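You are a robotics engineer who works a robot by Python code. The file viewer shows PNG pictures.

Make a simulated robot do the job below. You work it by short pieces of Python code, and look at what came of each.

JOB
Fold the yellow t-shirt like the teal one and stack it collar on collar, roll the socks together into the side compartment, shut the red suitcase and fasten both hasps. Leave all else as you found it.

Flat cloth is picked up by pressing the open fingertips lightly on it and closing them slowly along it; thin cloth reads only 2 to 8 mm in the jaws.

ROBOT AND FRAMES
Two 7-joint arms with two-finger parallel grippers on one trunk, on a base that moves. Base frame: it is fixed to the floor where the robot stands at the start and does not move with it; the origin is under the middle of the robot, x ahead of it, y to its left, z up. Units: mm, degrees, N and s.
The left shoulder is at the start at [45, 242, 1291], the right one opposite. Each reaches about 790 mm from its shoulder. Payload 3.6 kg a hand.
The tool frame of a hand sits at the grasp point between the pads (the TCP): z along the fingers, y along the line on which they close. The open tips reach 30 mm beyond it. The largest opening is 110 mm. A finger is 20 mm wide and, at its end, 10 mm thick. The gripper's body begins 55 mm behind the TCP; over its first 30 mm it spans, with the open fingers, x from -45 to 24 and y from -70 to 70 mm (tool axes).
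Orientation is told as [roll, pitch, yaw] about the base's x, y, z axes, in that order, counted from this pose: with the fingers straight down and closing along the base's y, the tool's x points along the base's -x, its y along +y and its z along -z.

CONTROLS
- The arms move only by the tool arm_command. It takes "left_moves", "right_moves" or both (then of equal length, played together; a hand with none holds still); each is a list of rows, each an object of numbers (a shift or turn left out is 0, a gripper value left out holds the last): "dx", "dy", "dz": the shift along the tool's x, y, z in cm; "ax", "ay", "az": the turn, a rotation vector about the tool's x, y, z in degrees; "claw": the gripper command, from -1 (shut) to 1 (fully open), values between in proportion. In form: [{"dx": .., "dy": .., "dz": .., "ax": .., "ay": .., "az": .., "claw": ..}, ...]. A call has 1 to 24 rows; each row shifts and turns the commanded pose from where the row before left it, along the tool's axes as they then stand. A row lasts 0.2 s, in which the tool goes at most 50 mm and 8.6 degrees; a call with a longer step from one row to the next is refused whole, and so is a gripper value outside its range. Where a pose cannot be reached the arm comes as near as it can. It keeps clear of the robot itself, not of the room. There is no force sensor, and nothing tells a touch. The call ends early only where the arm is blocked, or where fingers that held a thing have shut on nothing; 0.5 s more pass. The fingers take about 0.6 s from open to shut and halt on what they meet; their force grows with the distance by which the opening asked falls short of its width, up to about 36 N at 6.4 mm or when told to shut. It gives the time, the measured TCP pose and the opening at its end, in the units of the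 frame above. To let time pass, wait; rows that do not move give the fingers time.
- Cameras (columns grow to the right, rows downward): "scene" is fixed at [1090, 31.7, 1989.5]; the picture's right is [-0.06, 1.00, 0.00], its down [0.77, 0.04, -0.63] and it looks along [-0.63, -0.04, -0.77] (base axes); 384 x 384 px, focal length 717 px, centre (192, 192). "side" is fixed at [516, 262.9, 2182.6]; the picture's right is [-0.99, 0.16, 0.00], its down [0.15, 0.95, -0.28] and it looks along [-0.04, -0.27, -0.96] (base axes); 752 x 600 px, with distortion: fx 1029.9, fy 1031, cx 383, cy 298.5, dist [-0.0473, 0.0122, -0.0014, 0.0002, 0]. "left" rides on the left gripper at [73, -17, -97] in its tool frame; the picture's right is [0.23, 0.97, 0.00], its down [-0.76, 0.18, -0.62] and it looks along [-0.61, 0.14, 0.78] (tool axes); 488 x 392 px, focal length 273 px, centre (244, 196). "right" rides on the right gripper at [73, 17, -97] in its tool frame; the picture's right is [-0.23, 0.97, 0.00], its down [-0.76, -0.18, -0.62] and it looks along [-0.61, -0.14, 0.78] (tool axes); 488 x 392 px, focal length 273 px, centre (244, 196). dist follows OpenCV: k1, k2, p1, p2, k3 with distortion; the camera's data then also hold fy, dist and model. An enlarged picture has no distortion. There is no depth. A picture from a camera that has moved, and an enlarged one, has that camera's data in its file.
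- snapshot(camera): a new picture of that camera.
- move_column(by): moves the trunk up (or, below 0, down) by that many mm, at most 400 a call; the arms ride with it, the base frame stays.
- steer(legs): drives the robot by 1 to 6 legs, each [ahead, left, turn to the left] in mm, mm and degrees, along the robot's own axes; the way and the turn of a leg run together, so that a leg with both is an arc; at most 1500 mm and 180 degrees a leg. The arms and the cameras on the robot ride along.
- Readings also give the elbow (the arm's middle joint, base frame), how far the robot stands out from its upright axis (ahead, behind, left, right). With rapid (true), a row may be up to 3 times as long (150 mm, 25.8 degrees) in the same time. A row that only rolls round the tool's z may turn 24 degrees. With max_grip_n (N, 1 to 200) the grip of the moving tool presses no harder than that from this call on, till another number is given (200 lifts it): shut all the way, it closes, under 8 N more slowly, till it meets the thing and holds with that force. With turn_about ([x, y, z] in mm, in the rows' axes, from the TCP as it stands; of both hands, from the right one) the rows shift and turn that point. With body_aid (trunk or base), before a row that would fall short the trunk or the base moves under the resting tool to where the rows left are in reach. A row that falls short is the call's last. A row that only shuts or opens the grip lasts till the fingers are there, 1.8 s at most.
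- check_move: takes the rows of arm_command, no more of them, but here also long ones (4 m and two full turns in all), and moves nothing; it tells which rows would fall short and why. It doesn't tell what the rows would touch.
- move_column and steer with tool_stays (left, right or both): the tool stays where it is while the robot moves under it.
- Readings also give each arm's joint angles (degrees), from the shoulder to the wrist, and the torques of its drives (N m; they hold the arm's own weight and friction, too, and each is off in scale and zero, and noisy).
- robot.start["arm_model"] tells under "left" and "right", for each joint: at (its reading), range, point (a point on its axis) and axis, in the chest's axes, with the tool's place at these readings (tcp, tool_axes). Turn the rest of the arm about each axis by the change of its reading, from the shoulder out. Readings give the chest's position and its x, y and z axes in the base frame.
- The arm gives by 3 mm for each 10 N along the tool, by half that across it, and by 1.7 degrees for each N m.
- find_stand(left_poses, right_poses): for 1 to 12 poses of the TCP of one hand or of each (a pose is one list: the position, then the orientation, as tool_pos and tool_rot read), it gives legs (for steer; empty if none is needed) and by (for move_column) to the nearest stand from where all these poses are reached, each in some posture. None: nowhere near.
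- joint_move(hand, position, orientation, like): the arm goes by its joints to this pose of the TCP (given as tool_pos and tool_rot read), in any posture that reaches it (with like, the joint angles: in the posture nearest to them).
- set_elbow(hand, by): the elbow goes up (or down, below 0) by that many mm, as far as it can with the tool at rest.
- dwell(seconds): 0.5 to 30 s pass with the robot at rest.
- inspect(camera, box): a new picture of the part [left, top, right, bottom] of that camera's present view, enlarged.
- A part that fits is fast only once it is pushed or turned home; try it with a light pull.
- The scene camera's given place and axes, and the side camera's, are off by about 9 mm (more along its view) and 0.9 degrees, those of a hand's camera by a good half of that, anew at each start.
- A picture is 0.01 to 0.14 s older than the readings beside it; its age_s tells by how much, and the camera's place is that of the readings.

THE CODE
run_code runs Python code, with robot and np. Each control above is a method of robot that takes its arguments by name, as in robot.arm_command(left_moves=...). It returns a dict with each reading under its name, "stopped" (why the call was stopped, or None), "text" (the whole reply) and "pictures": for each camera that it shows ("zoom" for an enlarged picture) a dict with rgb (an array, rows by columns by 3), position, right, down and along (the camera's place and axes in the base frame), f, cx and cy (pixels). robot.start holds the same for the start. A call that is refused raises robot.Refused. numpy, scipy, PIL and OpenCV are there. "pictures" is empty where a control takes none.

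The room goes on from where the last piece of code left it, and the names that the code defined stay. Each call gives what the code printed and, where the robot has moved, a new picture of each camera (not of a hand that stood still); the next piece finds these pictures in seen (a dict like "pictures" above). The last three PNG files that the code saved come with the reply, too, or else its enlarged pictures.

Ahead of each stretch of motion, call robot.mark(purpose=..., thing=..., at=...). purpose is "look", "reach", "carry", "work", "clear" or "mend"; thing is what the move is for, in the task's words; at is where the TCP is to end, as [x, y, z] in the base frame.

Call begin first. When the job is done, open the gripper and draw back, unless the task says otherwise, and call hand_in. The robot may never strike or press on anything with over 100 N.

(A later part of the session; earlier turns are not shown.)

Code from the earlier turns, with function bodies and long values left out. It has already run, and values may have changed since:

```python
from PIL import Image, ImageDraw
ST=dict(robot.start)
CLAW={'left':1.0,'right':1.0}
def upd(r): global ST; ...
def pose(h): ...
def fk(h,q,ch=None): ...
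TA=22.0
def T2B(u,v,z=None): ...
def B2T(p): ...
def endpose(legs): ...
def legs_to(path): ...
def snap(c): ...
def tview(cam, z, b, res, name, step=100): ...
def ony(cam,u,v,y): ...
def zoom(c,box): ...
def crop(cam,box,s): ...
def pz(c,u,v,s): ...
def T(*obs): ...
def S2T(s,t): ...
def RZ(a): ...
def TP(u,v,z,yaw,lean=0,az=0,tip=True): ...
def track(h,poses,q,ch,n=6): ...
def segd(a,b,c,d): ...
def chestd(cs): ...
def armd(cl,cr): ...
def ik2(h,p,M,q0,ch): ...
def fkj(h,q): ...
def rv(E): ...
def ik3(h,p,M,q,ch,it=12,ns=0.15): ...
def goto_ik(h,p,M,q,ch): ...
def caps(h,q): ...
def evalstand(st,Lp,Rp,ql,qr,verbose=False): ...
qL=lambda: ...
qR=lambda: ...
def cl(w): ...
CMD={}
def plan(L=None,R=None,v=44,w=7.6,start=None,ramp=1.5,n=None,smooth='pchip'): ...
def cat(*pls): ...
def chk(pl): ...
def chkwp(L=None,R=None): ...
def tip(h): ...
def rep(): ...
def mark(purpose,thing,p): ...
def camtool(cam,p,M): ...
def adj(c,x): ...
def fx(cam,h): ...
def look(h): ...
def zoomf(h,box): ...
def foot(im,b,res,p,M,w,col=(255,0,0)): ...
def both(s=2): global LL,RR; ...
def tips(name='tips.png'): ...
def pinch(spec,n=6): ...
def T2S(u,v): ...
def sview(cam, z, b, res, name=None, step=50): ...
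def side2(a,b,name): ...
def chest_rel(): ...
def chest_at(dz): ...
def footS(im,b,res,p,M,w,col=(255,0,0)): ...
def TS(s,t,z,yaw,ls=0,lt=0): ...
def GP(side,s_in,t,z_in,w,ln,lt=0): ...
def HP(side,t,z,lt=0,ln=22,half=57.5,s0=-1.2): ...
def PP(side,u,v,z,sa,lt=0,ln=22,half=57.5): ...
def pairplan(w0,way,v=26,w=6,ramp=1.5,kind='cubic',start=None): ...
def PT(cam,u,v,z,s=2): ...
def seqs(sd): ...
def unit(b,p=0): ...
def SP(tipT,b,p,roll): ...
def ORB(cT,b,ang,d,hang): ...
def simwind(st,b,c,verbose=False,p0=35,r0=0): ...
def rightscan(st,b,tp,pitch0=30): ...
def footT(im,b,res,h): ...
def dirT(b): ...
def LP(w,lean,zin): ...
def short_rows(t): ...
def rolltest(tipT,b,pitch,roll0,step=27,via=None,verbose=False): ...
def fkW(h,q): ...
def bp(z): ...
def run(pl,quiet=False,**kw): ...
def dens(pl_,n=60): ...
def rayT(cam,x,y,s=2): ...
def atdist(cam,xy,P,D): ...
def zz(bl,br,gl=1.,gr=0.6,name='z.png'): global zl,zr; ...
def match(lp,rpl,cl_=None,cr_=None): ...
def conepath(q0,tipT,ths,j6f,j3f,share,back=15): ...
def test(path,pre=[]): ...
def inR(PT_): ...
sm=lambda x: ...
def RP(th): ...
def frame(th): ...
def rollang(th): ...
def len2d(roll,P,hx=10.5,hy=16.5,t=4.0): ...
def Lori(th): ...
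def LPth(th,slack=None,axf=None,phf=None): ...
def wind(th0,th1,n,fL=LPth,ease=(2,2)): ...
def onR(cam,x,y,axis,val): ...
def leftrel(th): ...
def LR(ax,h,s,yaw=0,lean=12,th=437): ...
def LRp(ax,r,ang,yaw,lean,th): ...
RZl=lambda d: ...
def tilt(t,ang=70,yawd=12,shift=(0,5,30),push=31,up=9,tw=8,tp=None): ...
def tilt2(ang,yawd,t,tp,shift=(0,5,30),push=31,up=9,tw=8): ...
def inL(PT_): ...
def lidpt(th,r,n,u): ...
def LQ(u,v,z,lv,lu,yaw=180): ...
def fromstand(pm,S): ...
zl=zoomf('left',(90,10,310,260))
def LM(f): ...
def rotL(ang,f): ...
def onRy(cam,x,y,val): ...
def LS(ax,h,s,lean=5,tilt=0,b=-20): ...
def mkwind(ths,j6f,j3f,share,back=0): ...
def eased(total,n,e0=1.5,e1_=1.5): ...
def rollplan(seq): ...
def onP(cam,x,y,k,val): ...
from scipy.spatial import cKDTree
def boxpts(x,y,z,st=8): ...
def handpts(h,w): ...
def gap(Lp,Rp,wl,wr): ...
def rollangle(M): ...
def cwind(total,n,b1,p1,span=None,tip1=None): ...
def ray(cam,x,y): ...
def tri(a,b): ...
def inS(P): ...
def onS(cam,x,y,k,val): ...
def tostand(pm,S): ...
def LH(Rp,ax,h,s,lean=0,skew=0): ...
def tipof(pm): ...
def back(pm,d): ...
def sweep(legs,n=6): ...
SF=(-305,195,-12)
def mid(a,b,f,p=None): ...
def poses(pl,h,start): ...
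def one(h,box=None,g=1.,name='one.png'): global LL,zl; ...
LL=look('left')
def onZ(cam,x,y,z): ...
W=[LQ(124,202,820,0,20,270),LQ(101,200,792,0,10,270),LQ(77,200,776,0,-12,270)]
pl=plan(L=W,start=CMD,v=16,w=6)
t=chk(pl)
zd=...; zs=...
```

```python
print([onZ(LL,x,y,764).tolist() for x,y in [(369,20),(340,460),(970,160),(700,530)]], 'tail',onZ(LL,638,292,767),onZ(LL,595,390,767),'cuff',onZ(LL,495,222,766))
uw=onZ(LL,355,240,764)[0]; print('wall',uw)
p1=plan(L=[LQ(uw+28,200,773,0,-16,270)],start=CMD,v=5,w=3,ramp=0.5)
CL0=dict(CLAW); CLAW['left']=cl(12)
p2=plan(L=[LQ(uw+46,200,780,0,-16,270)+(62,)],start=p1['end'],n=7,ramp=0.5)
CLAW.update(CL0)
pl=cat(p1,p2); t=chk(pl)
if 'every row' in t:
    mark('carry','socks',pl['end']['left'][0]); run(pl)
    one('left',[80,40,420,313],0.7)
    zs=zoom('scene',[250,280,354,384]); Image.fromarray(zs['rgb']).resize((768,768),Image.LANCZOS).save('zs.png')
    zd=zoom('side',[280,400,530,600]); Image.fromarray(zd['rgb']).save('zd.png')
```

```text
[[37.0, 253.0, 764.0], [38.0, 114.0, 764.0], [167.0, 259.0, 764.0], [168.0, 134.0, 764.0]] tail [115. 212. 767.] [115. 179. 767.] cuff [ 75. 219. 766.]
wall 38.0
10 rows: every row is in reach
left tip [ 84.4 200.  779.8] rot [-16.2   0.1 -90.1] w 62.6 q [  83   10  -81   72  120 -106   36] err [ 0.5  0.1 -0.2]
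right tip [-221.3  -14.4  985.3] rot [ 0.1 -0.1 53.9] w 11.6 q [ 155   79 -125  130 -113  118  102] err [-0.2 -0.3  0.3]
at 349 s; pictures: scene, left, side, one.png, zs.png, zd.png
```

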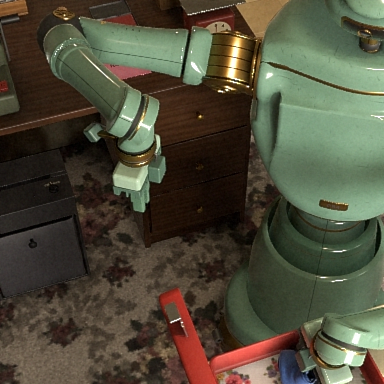

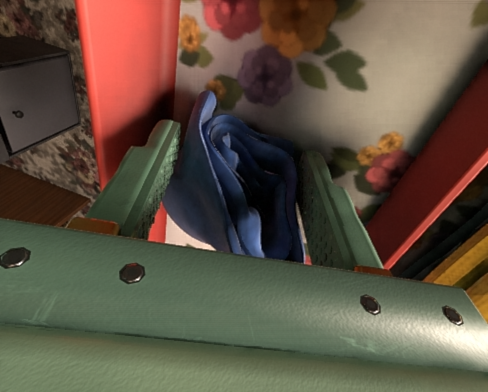

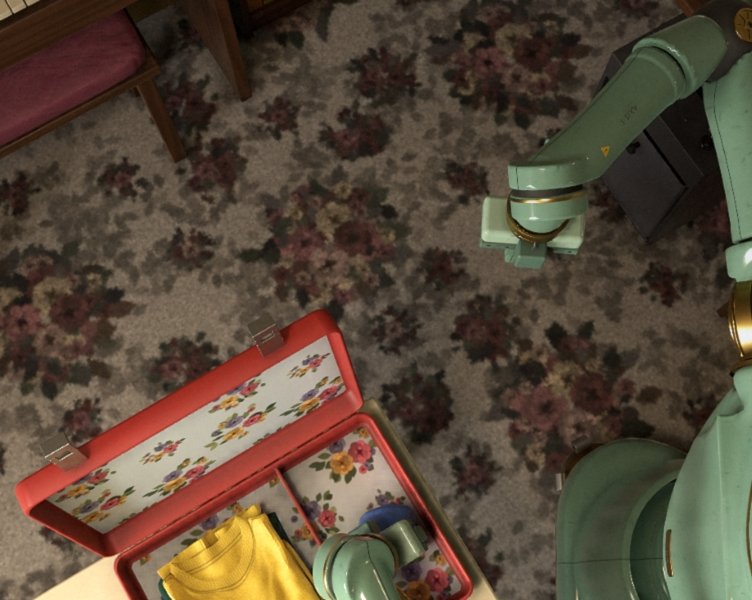

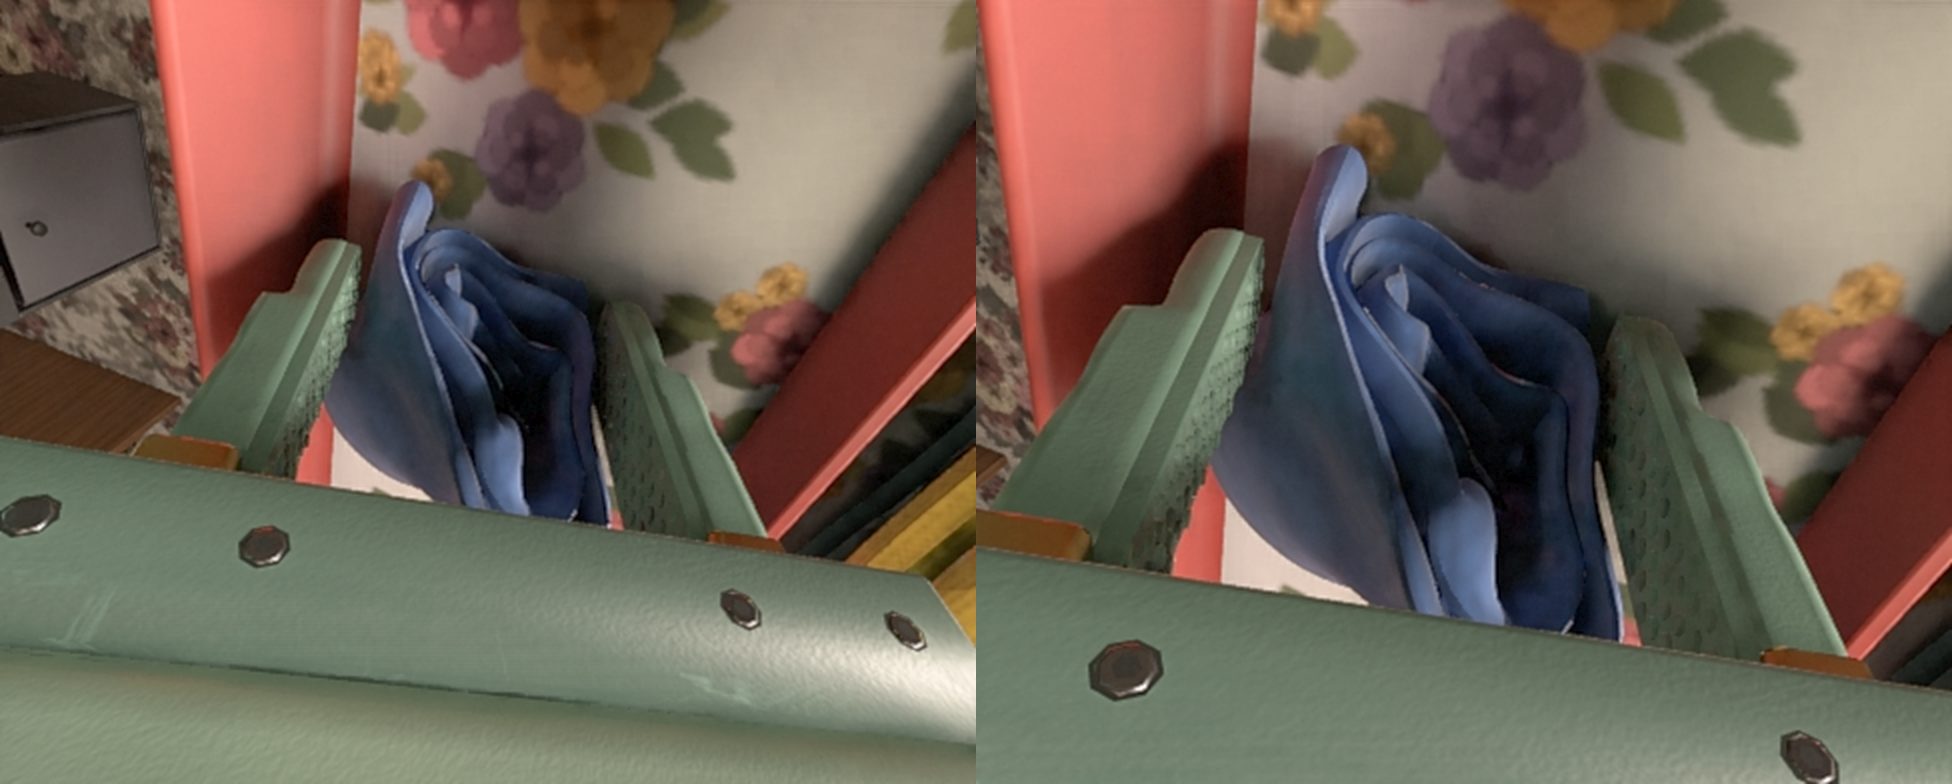

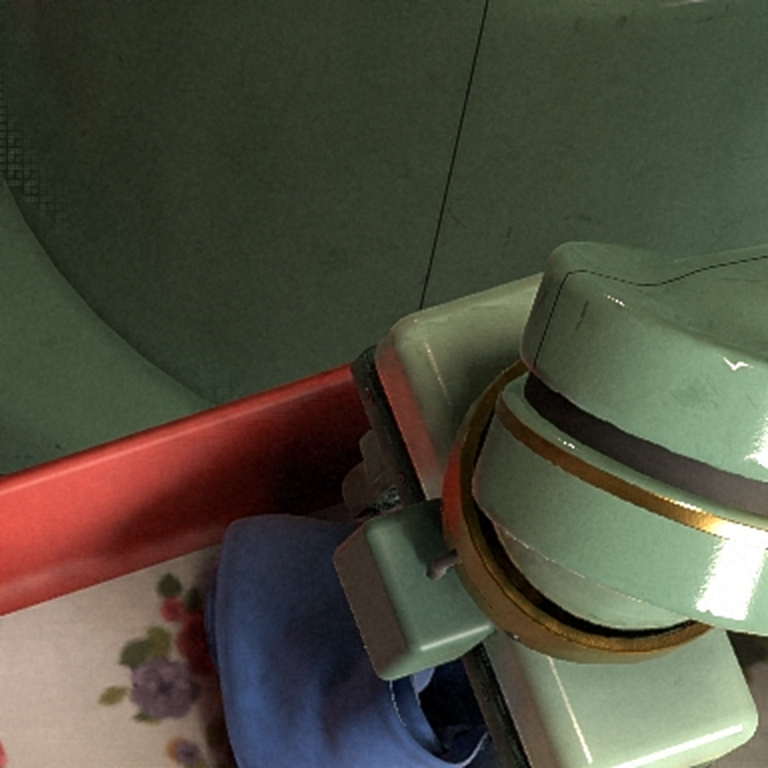

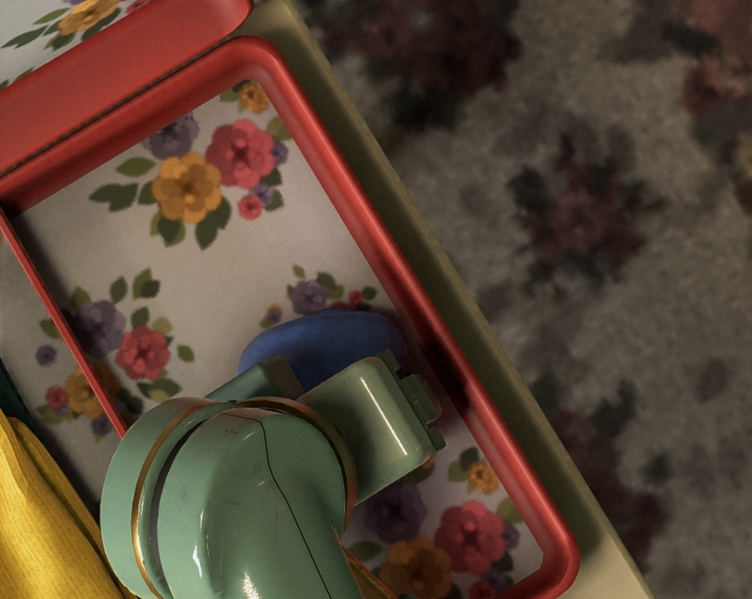

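```python
W=[LQ(90,208,783,0,-16,270)+(73,),LQ(91,240,787,0,-15,270)+(73,),LQ(98,250,870,0,-6,268)+(73,)]
pl=plan(L=W,start=CMD,v=[6,12,30]); t=chk(pl)
if 'every row' in t:
    mark('clear','socks',W[-1][0]); run(pl)
    one('left',[130,40,380,241],0.8)
    zs=zoom('scene',[250,280,354,384]); Image.fromarray(zs['rgb']).resize((768,768),Image.LANCZOS).save('zs.png')
    zd=zoom('side',[280,400,530,600]); Image.fromarray(zd['rgb']).save('zd.png')
```

```text
9 rows: every row is in reach
left tip [ 97.3 250.7 870.5] rot [ -5.8  -0.4 -91.7] w 73.4 q [  94   22  -83   94  126 -113   51] err [-1.   0.4  0.5]
right tip [-221.5  -14.2  985.2] rot [ 0.1 -0.1 53.9] w 11.6 q [ 155   79 -125  130 -113  118  102] err [-0.4 -0.2  0.2]
at 351 s; pictures: scene, left, side, one.png, zs.png, zd.png
```

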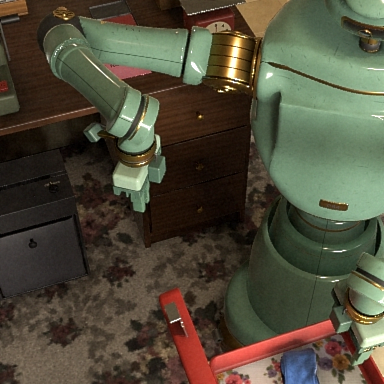

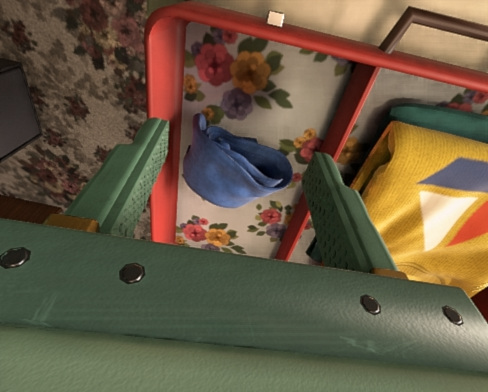

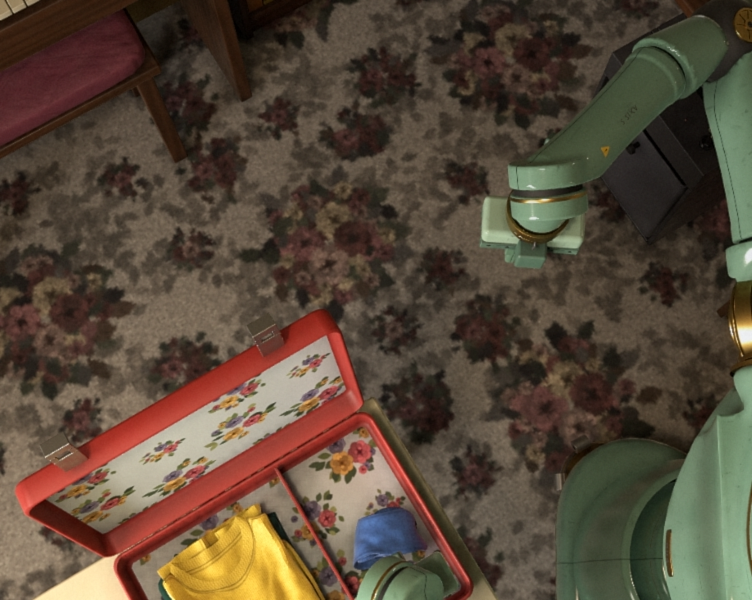

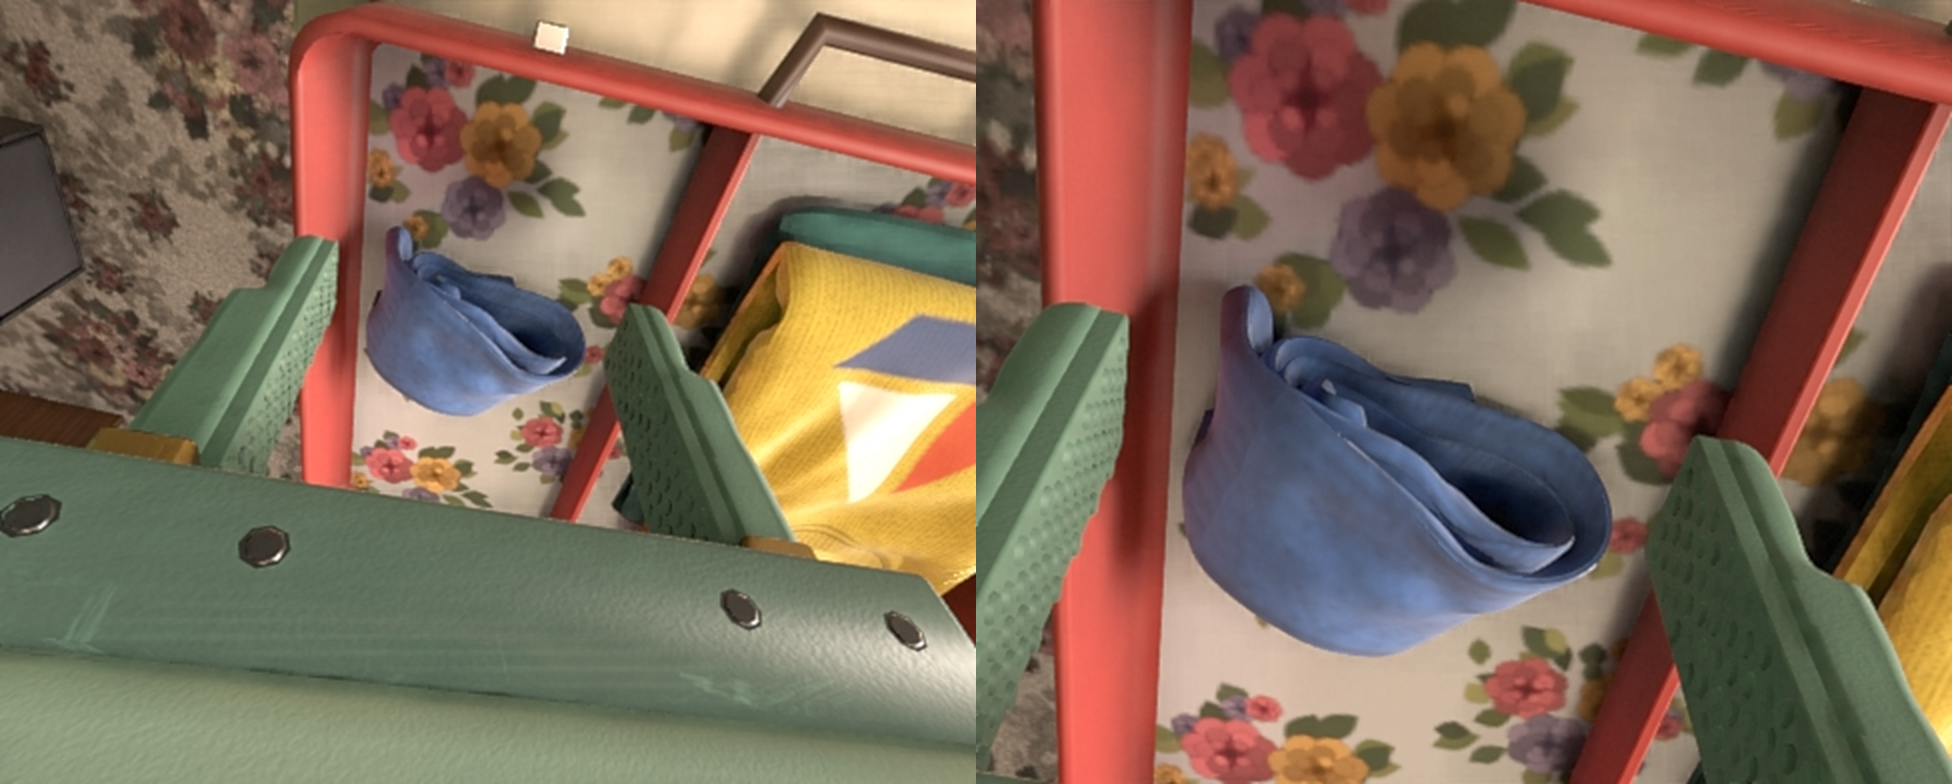

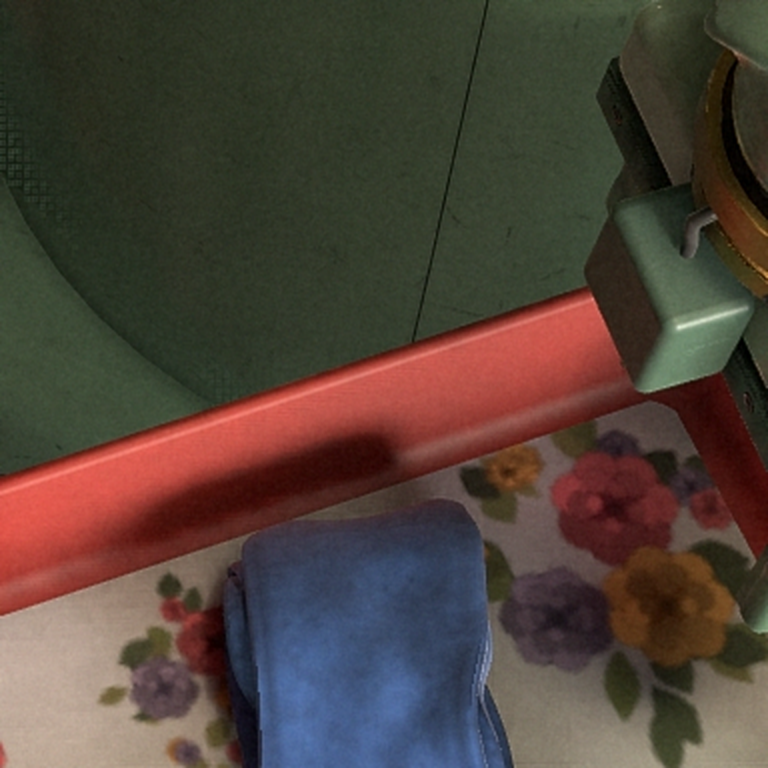

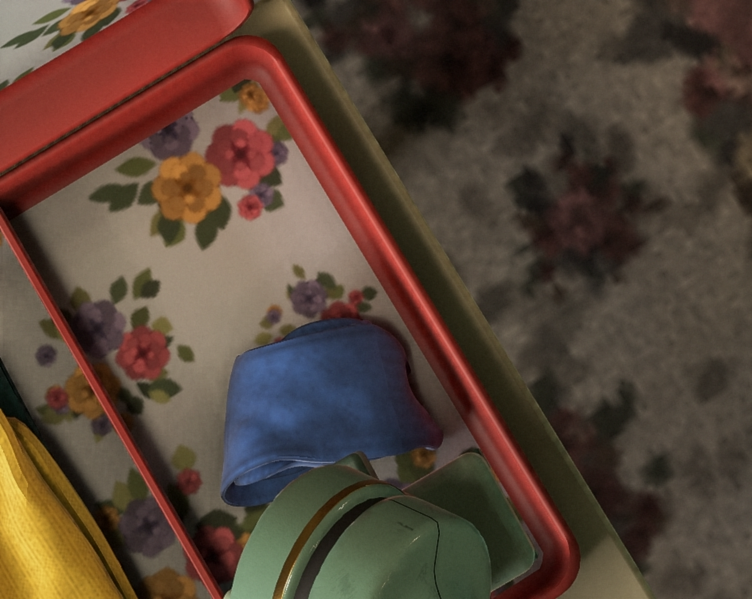

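```python
sd=snap('side')
def onZ1(cam,x,y,z):
    c,u,v=pz(cam,x,y,1); d=np.array(c['along'])+np.array(c['right'])*(u-c['cx'])/c['f']+np.array(c['down'])*(v-c['cy'])/c['f']; o=np.array(c['position']); return B2T(o+d*(z-o[2])/d[2]).round(0)
print('bin feet',onZ1(sd,645,243,0),onZ1(sd,578,143,0),'base edge',onZ1(sd,630,438,150),onZ1(sd,556,560,150))
print('roll',[onZ1(zd,x,y,z).tolist() for x,y,z in [(225,495,805),(235,355,805),(330,318,790),(405,345,785),(443,440,770)]])
legs=legs_to([SF]); print(legs)
for S in sweep(legs,5): print(np.round(S),'leg',round(np.hypot(S[0]-35,S[1]-40)),'L',tipof(tostand(pose('left'),S)),'R',tipof(tostand(pose('right'),S)))
for k in ST:
    if 'elbow' in k: print(k,B2T(np.array(ST[k])))
print(ST['stands out'])
```

```text
bin feet [-769. -117.    0.] [-778. -397.    0.] base edge [-447.  225.  150.] [-191.  344.  150.]
roll [[139.0, 178.0, 805.0], [105.0, 129.0, 805.0], [60.0, 136.0, 790.0], [37.0, 163.0, 785.0], [43.0, 207.0, 770.0]]
[[147.4, -243.6, 21.3]]
[-347.  418.  -29.] leg 537 L [113. 227. 870.] R [-185.  -60.  985.]
[-343.  361.  -25.] leg 496 L [130. 205. 870.] R [-146. -104.  985.]
[-334.  305.  -21.] leg 454 L [149. 184. 870.] R [-104. -144.  985.]
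[-322.  249.  -16.] leg 414 L [169. 165. 870.] R [ -58. -181.  985.]
[-305.  195.  -12.] leg 374 L [190. 147. 870.] R [ -10. -215.  985.]
left_elbow [ 167.   536.5 1071.1]
right_elbow [-503.9  -67.2 1166.1]
[570.0, 310.0, 390.0, 610.0]
at 351 s; pictures: none, as the robot has not moved
```

```python
mark('reach','suitcase lid',tostand(pose('left'),SF)[0])
r=upd(robot.steer(legs=legs)); print(r['stopped']); CMD.clear()
x,y,h=ST['robot x, y, heading']; Snow=tuple(B2T([x,y]))+(h-TA,); print(Snow); rep()
CMD['left']=pose('left'); CMD['right']=pose('right')
both()
zd=zoom('side',[0,290,390,600]); Image.fromarray(zd['rgb']).resize((1504,1198),Image.LANCZOS).save('zd.png')
zs=zoom('scene',[130,270,244,384]); Image.fromarray(zs['rgb']).resize((768,768),Image.LANCZOS).save('zs.png')
```

```text
None
(np.float64(-299.7453871704054), np.float64(194.55321346630018), -12.2)
left tip [193.1 143.9 870.1] rot [ -5.9  -0.4 -70.6] w 73.4 q [  94   21  -83   94  126 -113   51] err None
right tip [  -9.1 -217.5  985. ] rot [ 0.1 -0.1 75.1] w 11.6 q [ 155   79 -125  130 -113  118  102] err None
at 354 s; pictures: scene, right, left, side, both.png, zd.png, zs.png
```

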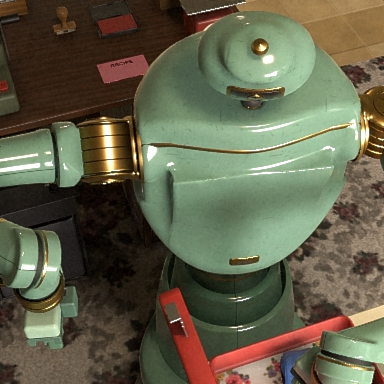

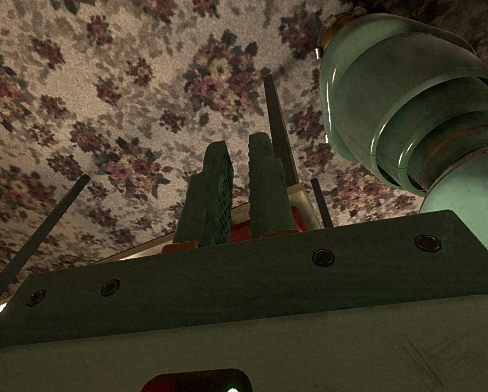

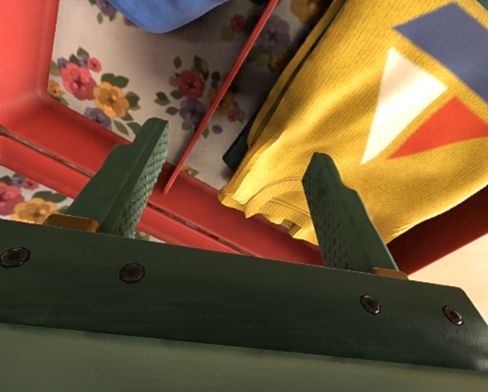

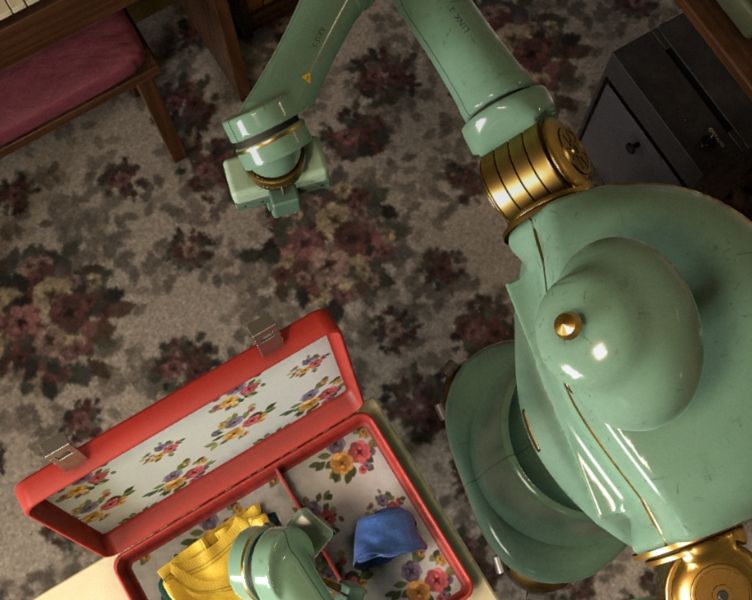

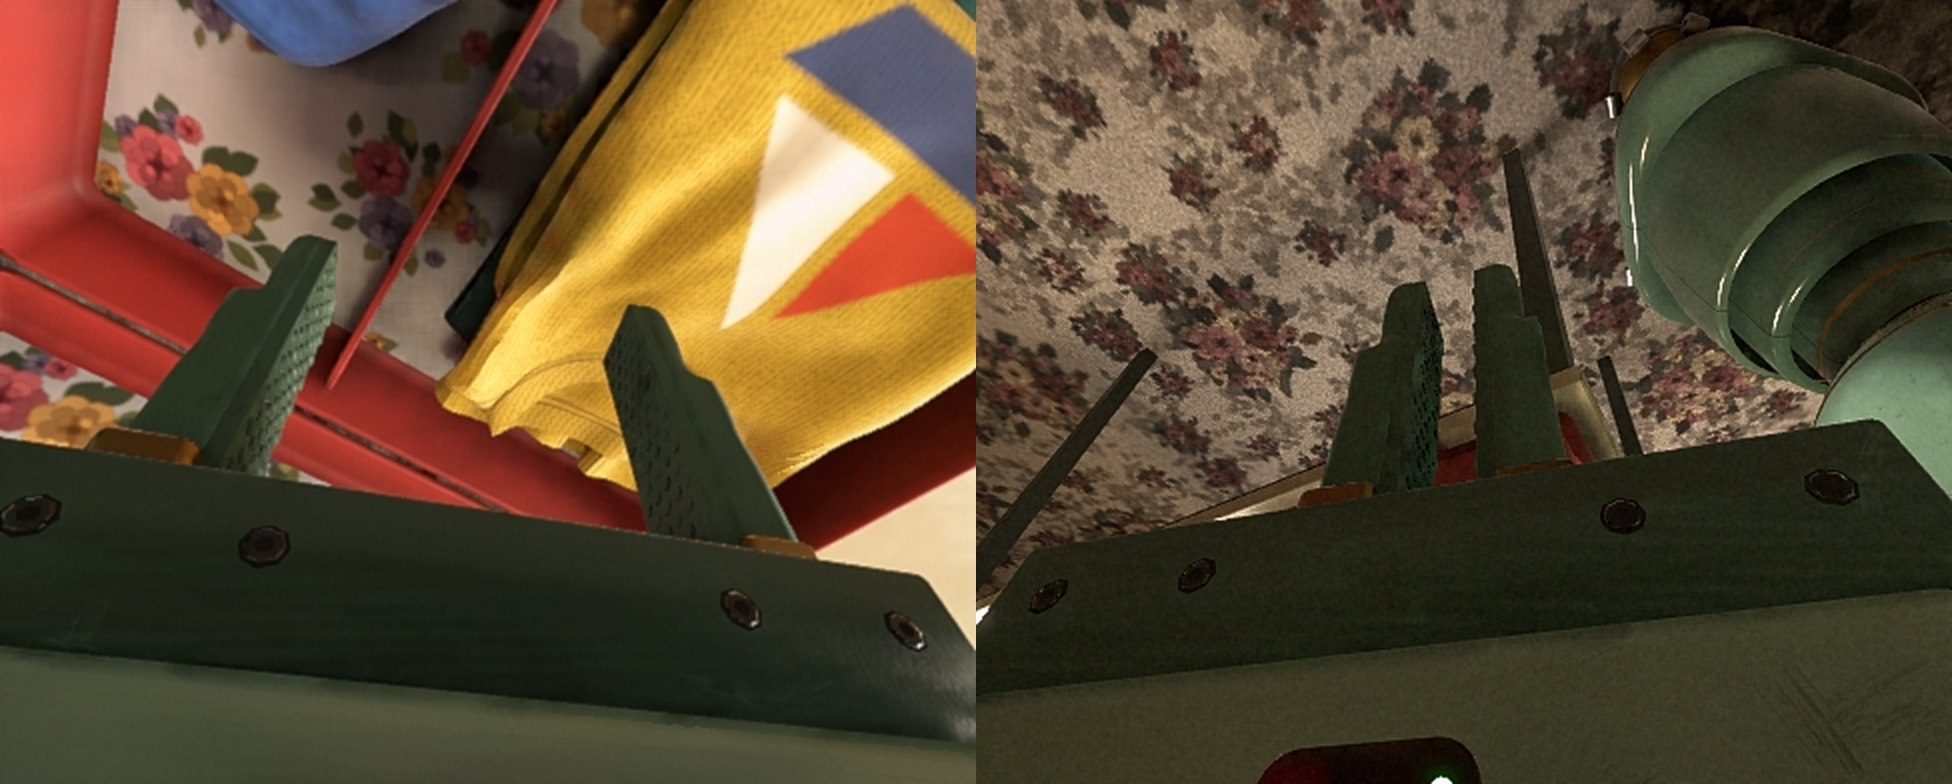

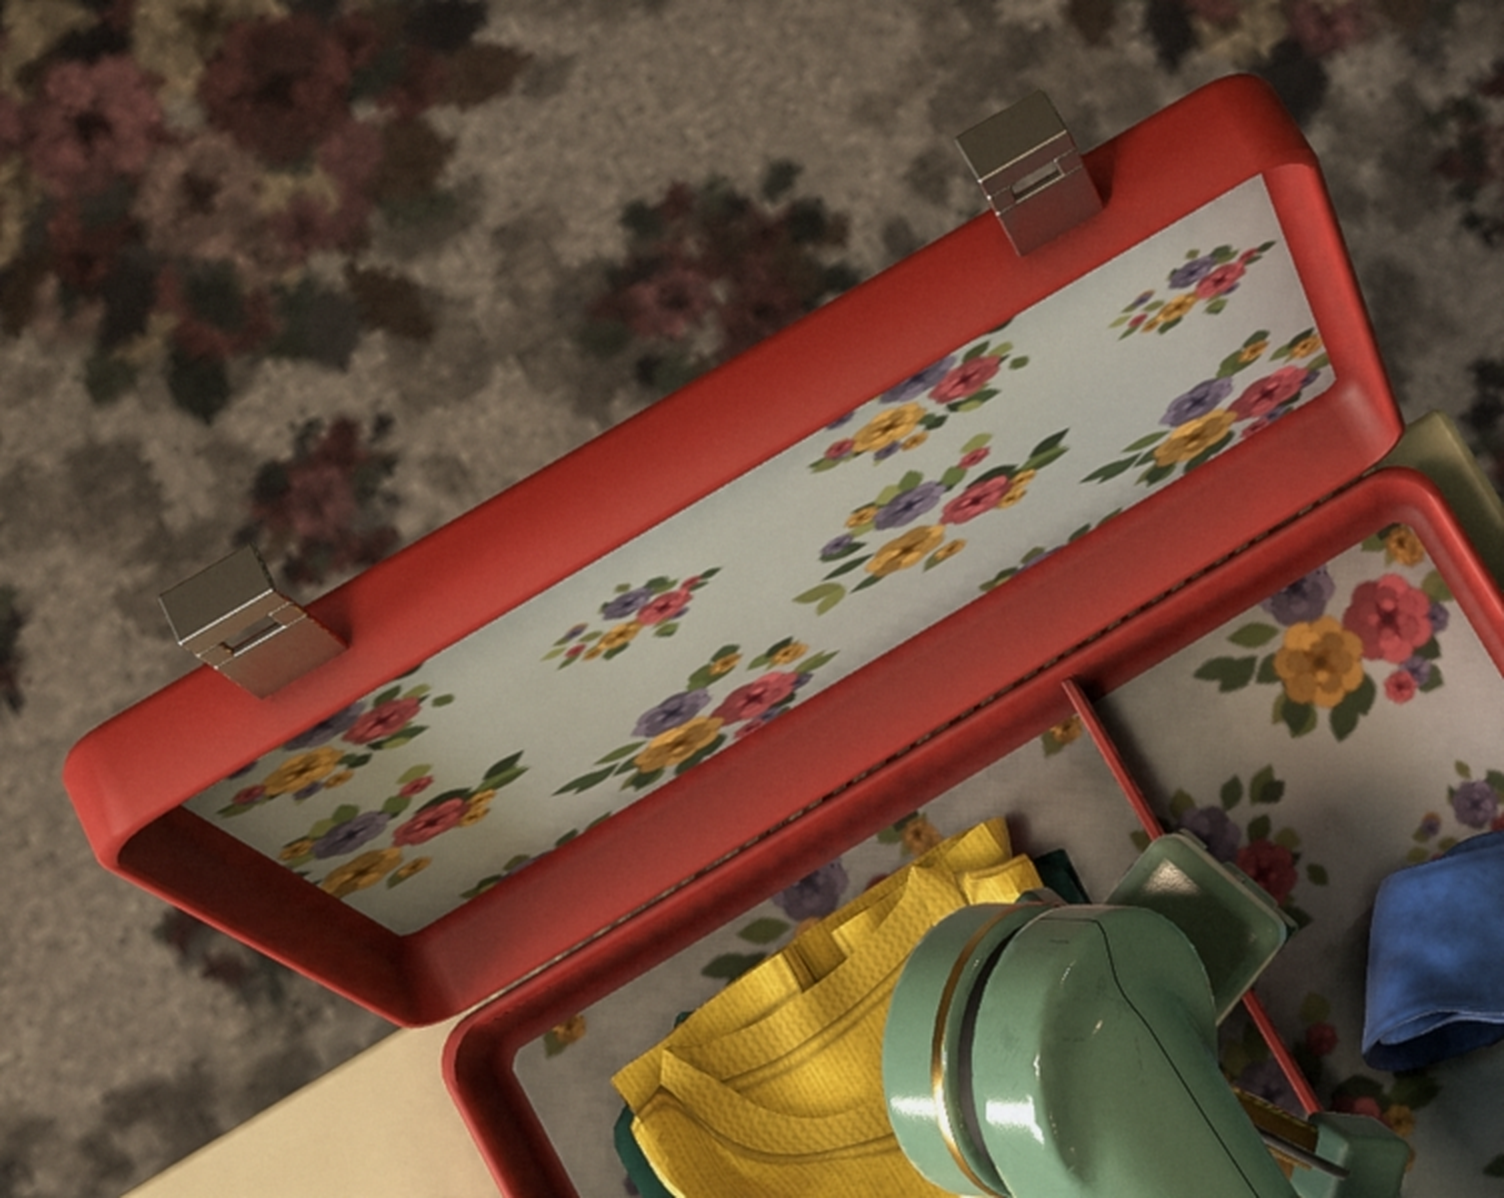

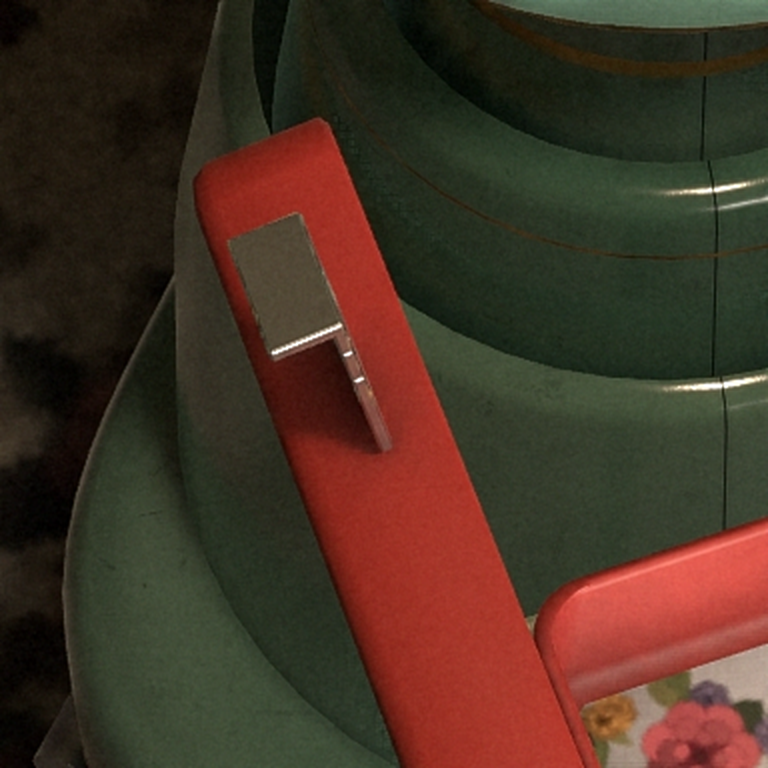

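```python
print('hinge',[onZ(LL,x,y,820).tolist() for x,y in [(0,260),(180,348),(300,407),(500,515)]],'divider',[onZ(LL,x,y,805).tolist() for x,y in [(550,0),(332,385)]],'floor corner',onZ(LL,97,185,764))
def rayp(c,u,v):
    d=np.array(c['along'])+np.array(c['right'])*(u-c['cx'])/c['f']+np.array(c['down'])*(v-c['cy'])/c['f']; return np.array(c['position'],float),d/np.linalg.norm(d)
sd_=lambda x,y:rayp(zd,x*zd['rgb'].shape[1]/1504,y*zd['rgb'].shape[0]/1198)
sc_=lambda x,y:rayp(zs,x*zs['rgb'].shape[1]/768,y*zs['rgb'].shape[0]/768)
def lidc(T_):
    dv,dz=T_[1]-27,T_[2]-820; return 'r %.0f ang %.1f'%(np.hypot(dv,dz),np.degrees(np.arctan2(dz,dv)))
for nm,a,b in [('tab tip -u',(1043,90),(228,241)),('bend -u',(1076,147),(302,213)),('bend +u',(982,190),(342,324)),('tab tip +u',(957,140),(272,352)),('hinge +u',(1022,255),(388,450)),('rim corner',(1310,160),(322,120))]:
    P,e=tri(sd_(*a),sc_(*b)); T_=B2T(P); print(nm,T_.round(0),round(e,1),lidc(T_))
def onp(r_,k,val):
    o,d=r_; a,b=B2T(o),B2T(o+1000*d); t=(val-a[k])/(b[k]-a[k]); return (a+t*(b-a)).round(0)
print('side hinge',[onp(sd_(x,y),2,820).tolist() for x,y in [(1360,470),(900,750),(490,1005)]])
for z in (1075,1085,1095): print(z,'rim',[onp(sd_(x,y),2,z).tolist() for x,y in [(1260,175),(700,495),(180,805)]],'back',[onp(sd_(x,y),2,z-11).tolist() for x,y in [(1200,88),(650,410),(100,728)]],'far hasp',[onp(sd_(x,y),2,z).tolist() for x,y in [(268,698),(346,648)]])
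print('scene rim/back at u=150',onp(sc_(500,560),0,150),onp(sc_(340,620),0,150))
```

```text
hinge [[44.0, 29.0, 820.0], [112.0, 30.0, 820.0], [165.0, 31.0, 820.0], [271.0, 26.0, 820.0]] divider [[171.0, 204.0, 805.0], [172.0, 37.0, 805.0]] floor corner [ 42.  41. 764.]
tab tip -u [  82.  -79. 1127.] 4.8 r 325 ang 109.1
bend -u [  81.  -62. 1126.] 1.8 r 319 ang 106.1
bend +u [ 109.  -63. 1130.] 2.9 r 323 ang 106.2
tab tip +u [ 109.  -79. 1128.] 5.1 r 326 ang 108.9
hinge +u [ 109.  -55. 1072.] 6.0 r 265 ang 107.9
rim corner [  21.  -40. 1060.] 3.5 r 249 ang 105.6
side hinge [[40.0, 7.0, 820.0], [224.0, 8.0, 820.0], [383.0, 11.0, 820.0]]
1075 rim [[36.0, -41.0, 1075.0], [220.0, -43.0, 1075.0], [384.0, -41.0, 1075.0]] back [[37.0, -76.0, 1064.0], [221.0, -75.0, 1064.0], [396.0, -75.0, 1064.0]] far hasp [[350.0, -55.0, 1075.0], [325.0, -56.0, 1075.0]]
1085 rim [[37.0, -39.0, 1085.0], [219.0, -40.0, 1085.0], [382.0, -39.0, 1085.0]] back [[38.0, -73.0, 1074.0], [220.0, -72.0, 1074.0], [394.0, -72.0, 1074.0]] far hasp [[348.0, -52.0, 1085.0], [323.0, -54.0, 1085.0]]
1095 rim [[38.0, -37.0, 1095.0], [218.0, -38.0, 1095.0], [379.0, -36.0, 1095.0]] back [[39.0, -71.0, 1084.0], [220.0, -69.0, 1084.0], [392.0, -69.0, 1084.0]] far hasp [[346.0, -50.0, 1095.0], [321.0, -51.0, 1095.0]]
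scene rim/back at u=150 [ 150.  -41. 1088.] [ 150.  -76. 1084.]
at 354 s; pictures: none, as the robot has not moved
```

```python
W=[LQ(198,120,1010,4,8,245),LQ(206,40,1125,9,17,198),LQ(210,-38,1135,10,20,180)+(84,)]
pl=plan(L=W,start=CMD,v=44,w=7.8); t=chk(pl)
PL=poses(pl,'left',CMD['left']); 
def lidpts(th):
    return np.array([T2B(*lidpt(th,r_,n_,u_)) for r_ in np.linspace(0,278,20) for n_ in (0,20,42) for u_ in np.linspace(24,406,30)]+[T2B(*lidpt(th,r_,n_,u_)) for r_ in np.linspace(278,330,6) for n_ in (10,30) for u_ in (82,97,112,323,338,353)])
def lgap(pm,h,w,th): return float(cKDTree(lidpts(th)).query(handpts(h,w)@pm[1].T+pm[0])[0].min().round())
print([lgap(a,'left',84,101) for a in PL])
if 'every row' in t:
    mark('reach','suitcase lid',LQ(*lidpt(101,252,20,210),10,20)[0]); run(pl); one('left',[100,20,400,261])
```

```text
16 rows: every row is in reach
[85.0, 93.0, 102.0, 102.0, 95.0, 88.0, 82.0, 78.0, 80.0, 69.0, 56.0, 48.0, 45.0, 45.0, 52.0, 43.0]
left tip [ 210.2  -38.  1135. ] rot [  10.6   19.6 -176.4] w 82.5 q [ 119  -15  -62   57  121 -135  -48] err [0.2 0.1 0. ]
right tip [  -9.2 -217.2  985.1] rot [ 0.1 -0.1 75.1] w 11.6 q [ 155   79 -125  130 -113  118  102] err [-0.2  0.2  0.1]
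at 357 s; pictures: scene, left, side, one.png
```

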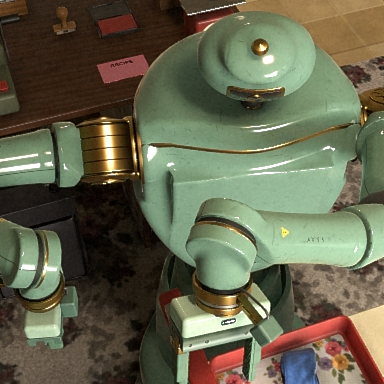

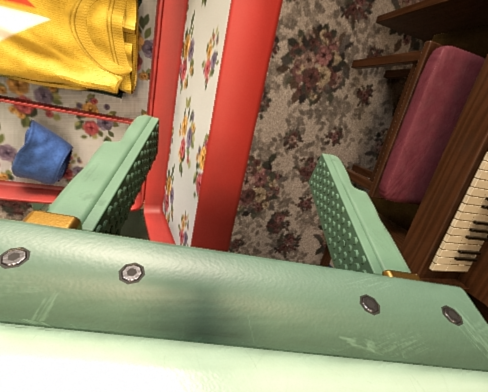

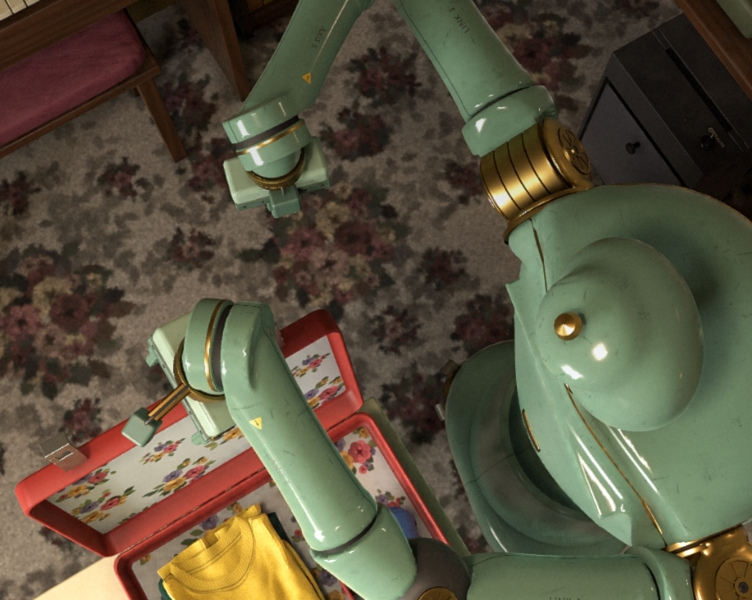

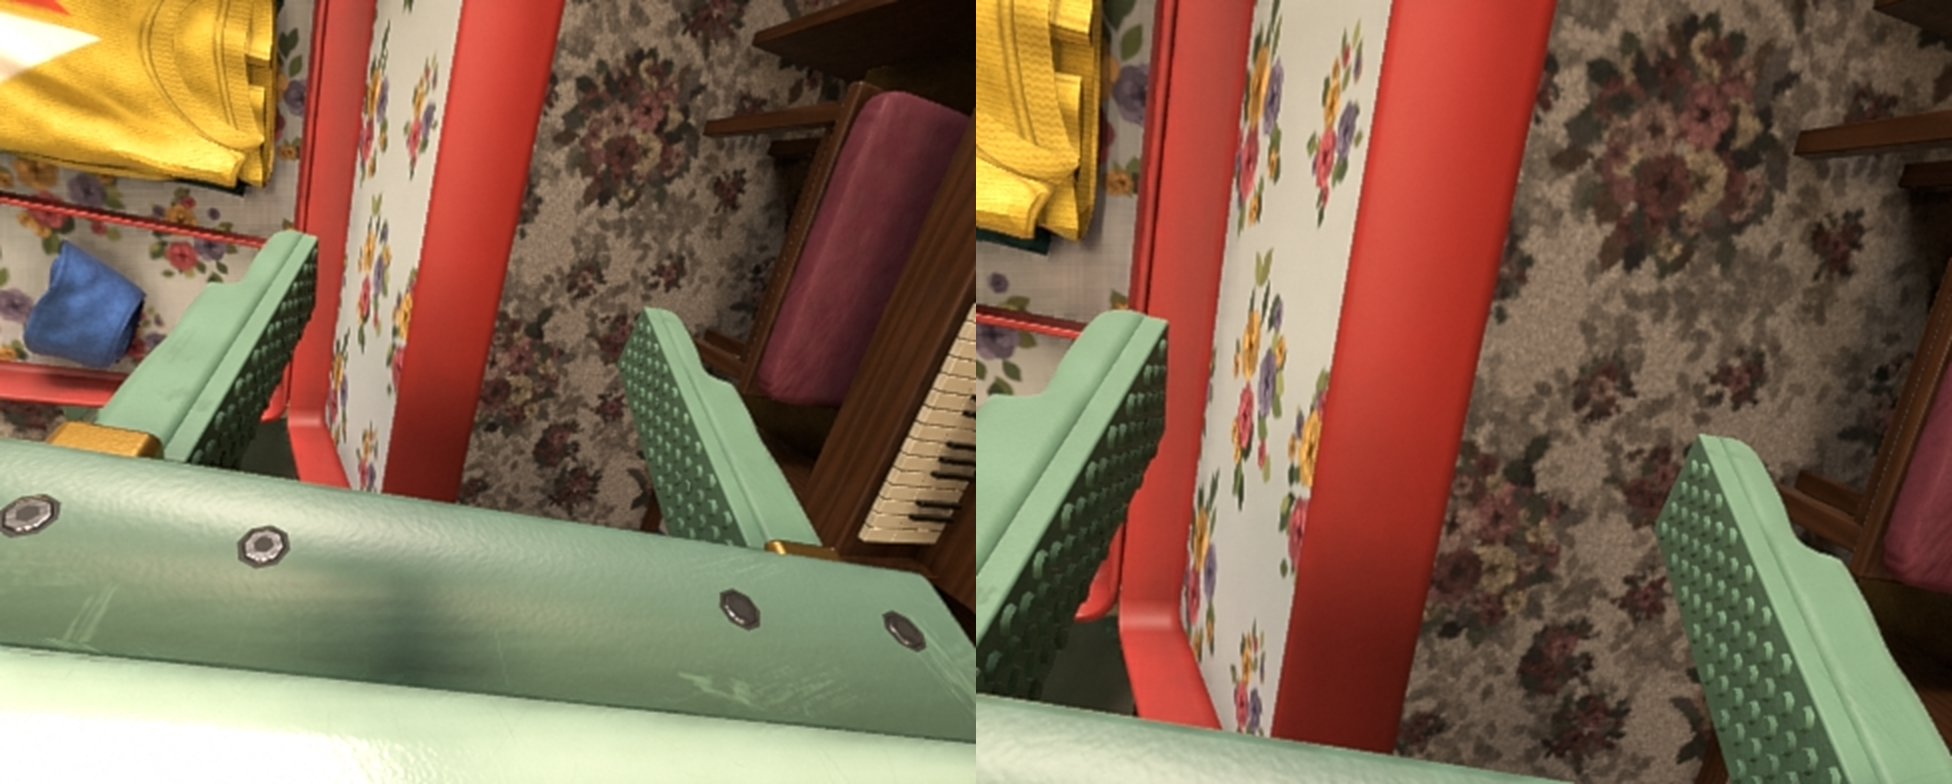

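```python
for z in (1080,1090,1100):
    print(z,'rim',[onZ(LL,x,y,z).tolist() for x,y in [(463,2),(424,240),(382,490)]],'back',[onZ(LL,x,y,z-8).tolist() for x,y in [(562,2),(511,240),(457,498)]])
print('hinge',[onZ(LL,x,y,820).tolist() for x,y in [(322,10),(305,200),(287,400)]])
print('cam',B2T(np.array(LL['position'])))
# hand camera plane through the edge against side camera plane through the same edge
def line2(a,b):
    (o1,d1),(o2,d2)=a,b
    A=B2T(o1)[1:];dA=(B2T(o1+1000*d1)-B2T(o1))[1:];B=B2T(o2)[1:];dB=(B2T(o2+1000*d2)-B2T(o2))[1:]
    t=np.linalg.solve(np.c_[dA,-dB],B-A); return (A+t[0]*dA).round(0)
print(line2(ray(LL,424,240),sd_(700,495)))
```

```text
1080 rim [[290.0, -28.0, 1080.0], [220.0, -29.0, 1080.0], [123.0, -29.0, 1080.0]] back [[301.0, -61.0, 1072.0], [225.0, -61.0, 1072.0], [117.0, -62.0, 1072.0]]
1090 rim [[287.0, -27.0, 1090.0], [221.0, -27.0, 1090.0], [129.0, -27.0, 1090.0]] back [[298.0, -58.0, 1082.0], [226.0, -58.0, 1082.0], [123.0, -59.0, 1082.0]]
1100 rim [[284.0, -25.0, 1100.0], [221.0, -25.0, 1100.0], [135.0, -26.0, 1100.0]] back [[295.0, -55.0, 1092.0], [226.0, -55.0, 1092.0], [128.0, -56.0, 1092.0]]
hinge [[337.0, 25.0, 820.0], [214.0, 23.0, 820.0], [53.0, 21.0, 820.0]]
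cam [ 232.9    1.  1270.4]
[  -6. 1228.]
at 357 s; pictures: none, as the robot has not moved
```

```python
HV,HZ=28.,820.
def lid2(th,r,n):
    t=np.radians(th); return np.array([HV+r*np.cos(t)-n*np.sin(t),HZ+r*np.sin(t)+n*np.cos(t)])
lvf=lambda th:float(np.interp(th,[4,45,75,101.5],[60,42,25,10]))
def lidpose(th,d=28,play=6,w=None,c=1,u=215,lv=None):
    lv=lvf(th) if lv is None else lv; a=np.radians(lv); f=np.array([-np.sin(a),-np.cos(a)]); m=np.array([-np.cos(a),np.sin(a)]); E=lid2(th,275,0)
    S=np.array([lid2(th,r_,35)-E for r_ in np.linspace(200,275,40)]); S=S[S@f<=d+4]
    need=(S@m).max()+play+c; w=need if w is None else w
    Tp=E+d*f+(w/2-c)*m
    return LQ(u,Tp[0],Tp[1],lv,20)+(float(w),)
for th in (101.5,90,75,45,20,4.5): q=lidpose(th); print(th,tipof(q),round(q[2]))
W0=lidpose(101.5,w=62,c=15)
W=[W0]+[lidpose(th) for th in (99,92,85,78)]
pl=plan(L=W,start=CMD,v=[26,8,16,20,20]); t=chk(pl)
print(evalstand(Snow+(-180,),[lidpose(th)[:2] for th in (101.5,90,75,60,45,30,15,4.5)],[CMD['right']]*8,qL(),qR(),True))
if 'every row' in t:
    mark('work','suitcase lid',lidpose(4.5)[0]); run(pl); one('left',[100,20,400,261])
```

```text
101.5 [ 215.  -50. 1065.] 40
90 [ 215.    2. 1074.] 41
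75 [ 215.   69. 1069.] 41
45 [ 215.  188. 1008.] 44
20 [215. 249. 917.] 53
4.5 [215. 263. 853.] 61
11 rows: every row is in reach
[ 112.  -13.  -69.   64.  113. -125.  -50.] 0.0 [ 145.   79. -115.  130. -115.  121.  102.] 0.0 chest 137 arms 150
[ 111.    2.  -69.   84.  115. -121.  -45.] 0.0 [ 142.   79. -112.  130. -116.  122.  101.] 0.0 chest 183 arms 193
[ 104.   18.  -64.  104.  113. -116.  -43.] 0.0 [ 141.   79. -110.  130. -116.  123.  101.] 0.0 chest 180 arms 259
[  92.   33.  -55.  119.  107. -108.  -48.] 0.0 [ 140.   79. -110.  130. -116.  123.  101.] 0.0 chest 170 arms 330
[ 73.  46. -44. 129.  99. -94. -60.] 0.0 [ 140.   79. -109.  130. -116.  123.  101.] 0.0 chest 182 arms 396
[ 51.  56. -33. 133.  91. -75. -78.] 0.0 [ 140.   79. -109.  130. -116.  123.  101.] 0.0 chest 214 arms 452
[ 30.  61. -25. 130.  87. -54. -98.] 0.0 [ 140.   79. -109.  130. -116.  123.  101.] 0.0 chest 227 arms 498
[  20.   60.  -23.  125.   89.  -42. -114.] 0.0 [ 140.   79. -109.  130. -116.  123.  101.] 0.0 chest 227 arms 518
err 0 0 margin 10 14 chest 137 arms 150
left tip [ 215.1   56.  1071.6] rot [  24.7   18.4 -171.9] w 39.4 q [ 101   12  -59  100  113 -125  -40] err [0.  0.  0.6]
right tip [  -9.2 -217.3  985.2] rot [ 0.  -0.1 75.1] w 11.6 q [ 155   79 -125  130 -113  119  102] err [-0.2  0.1  0.2]
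at 360 s; pictures: scene, left, side, one.png
```

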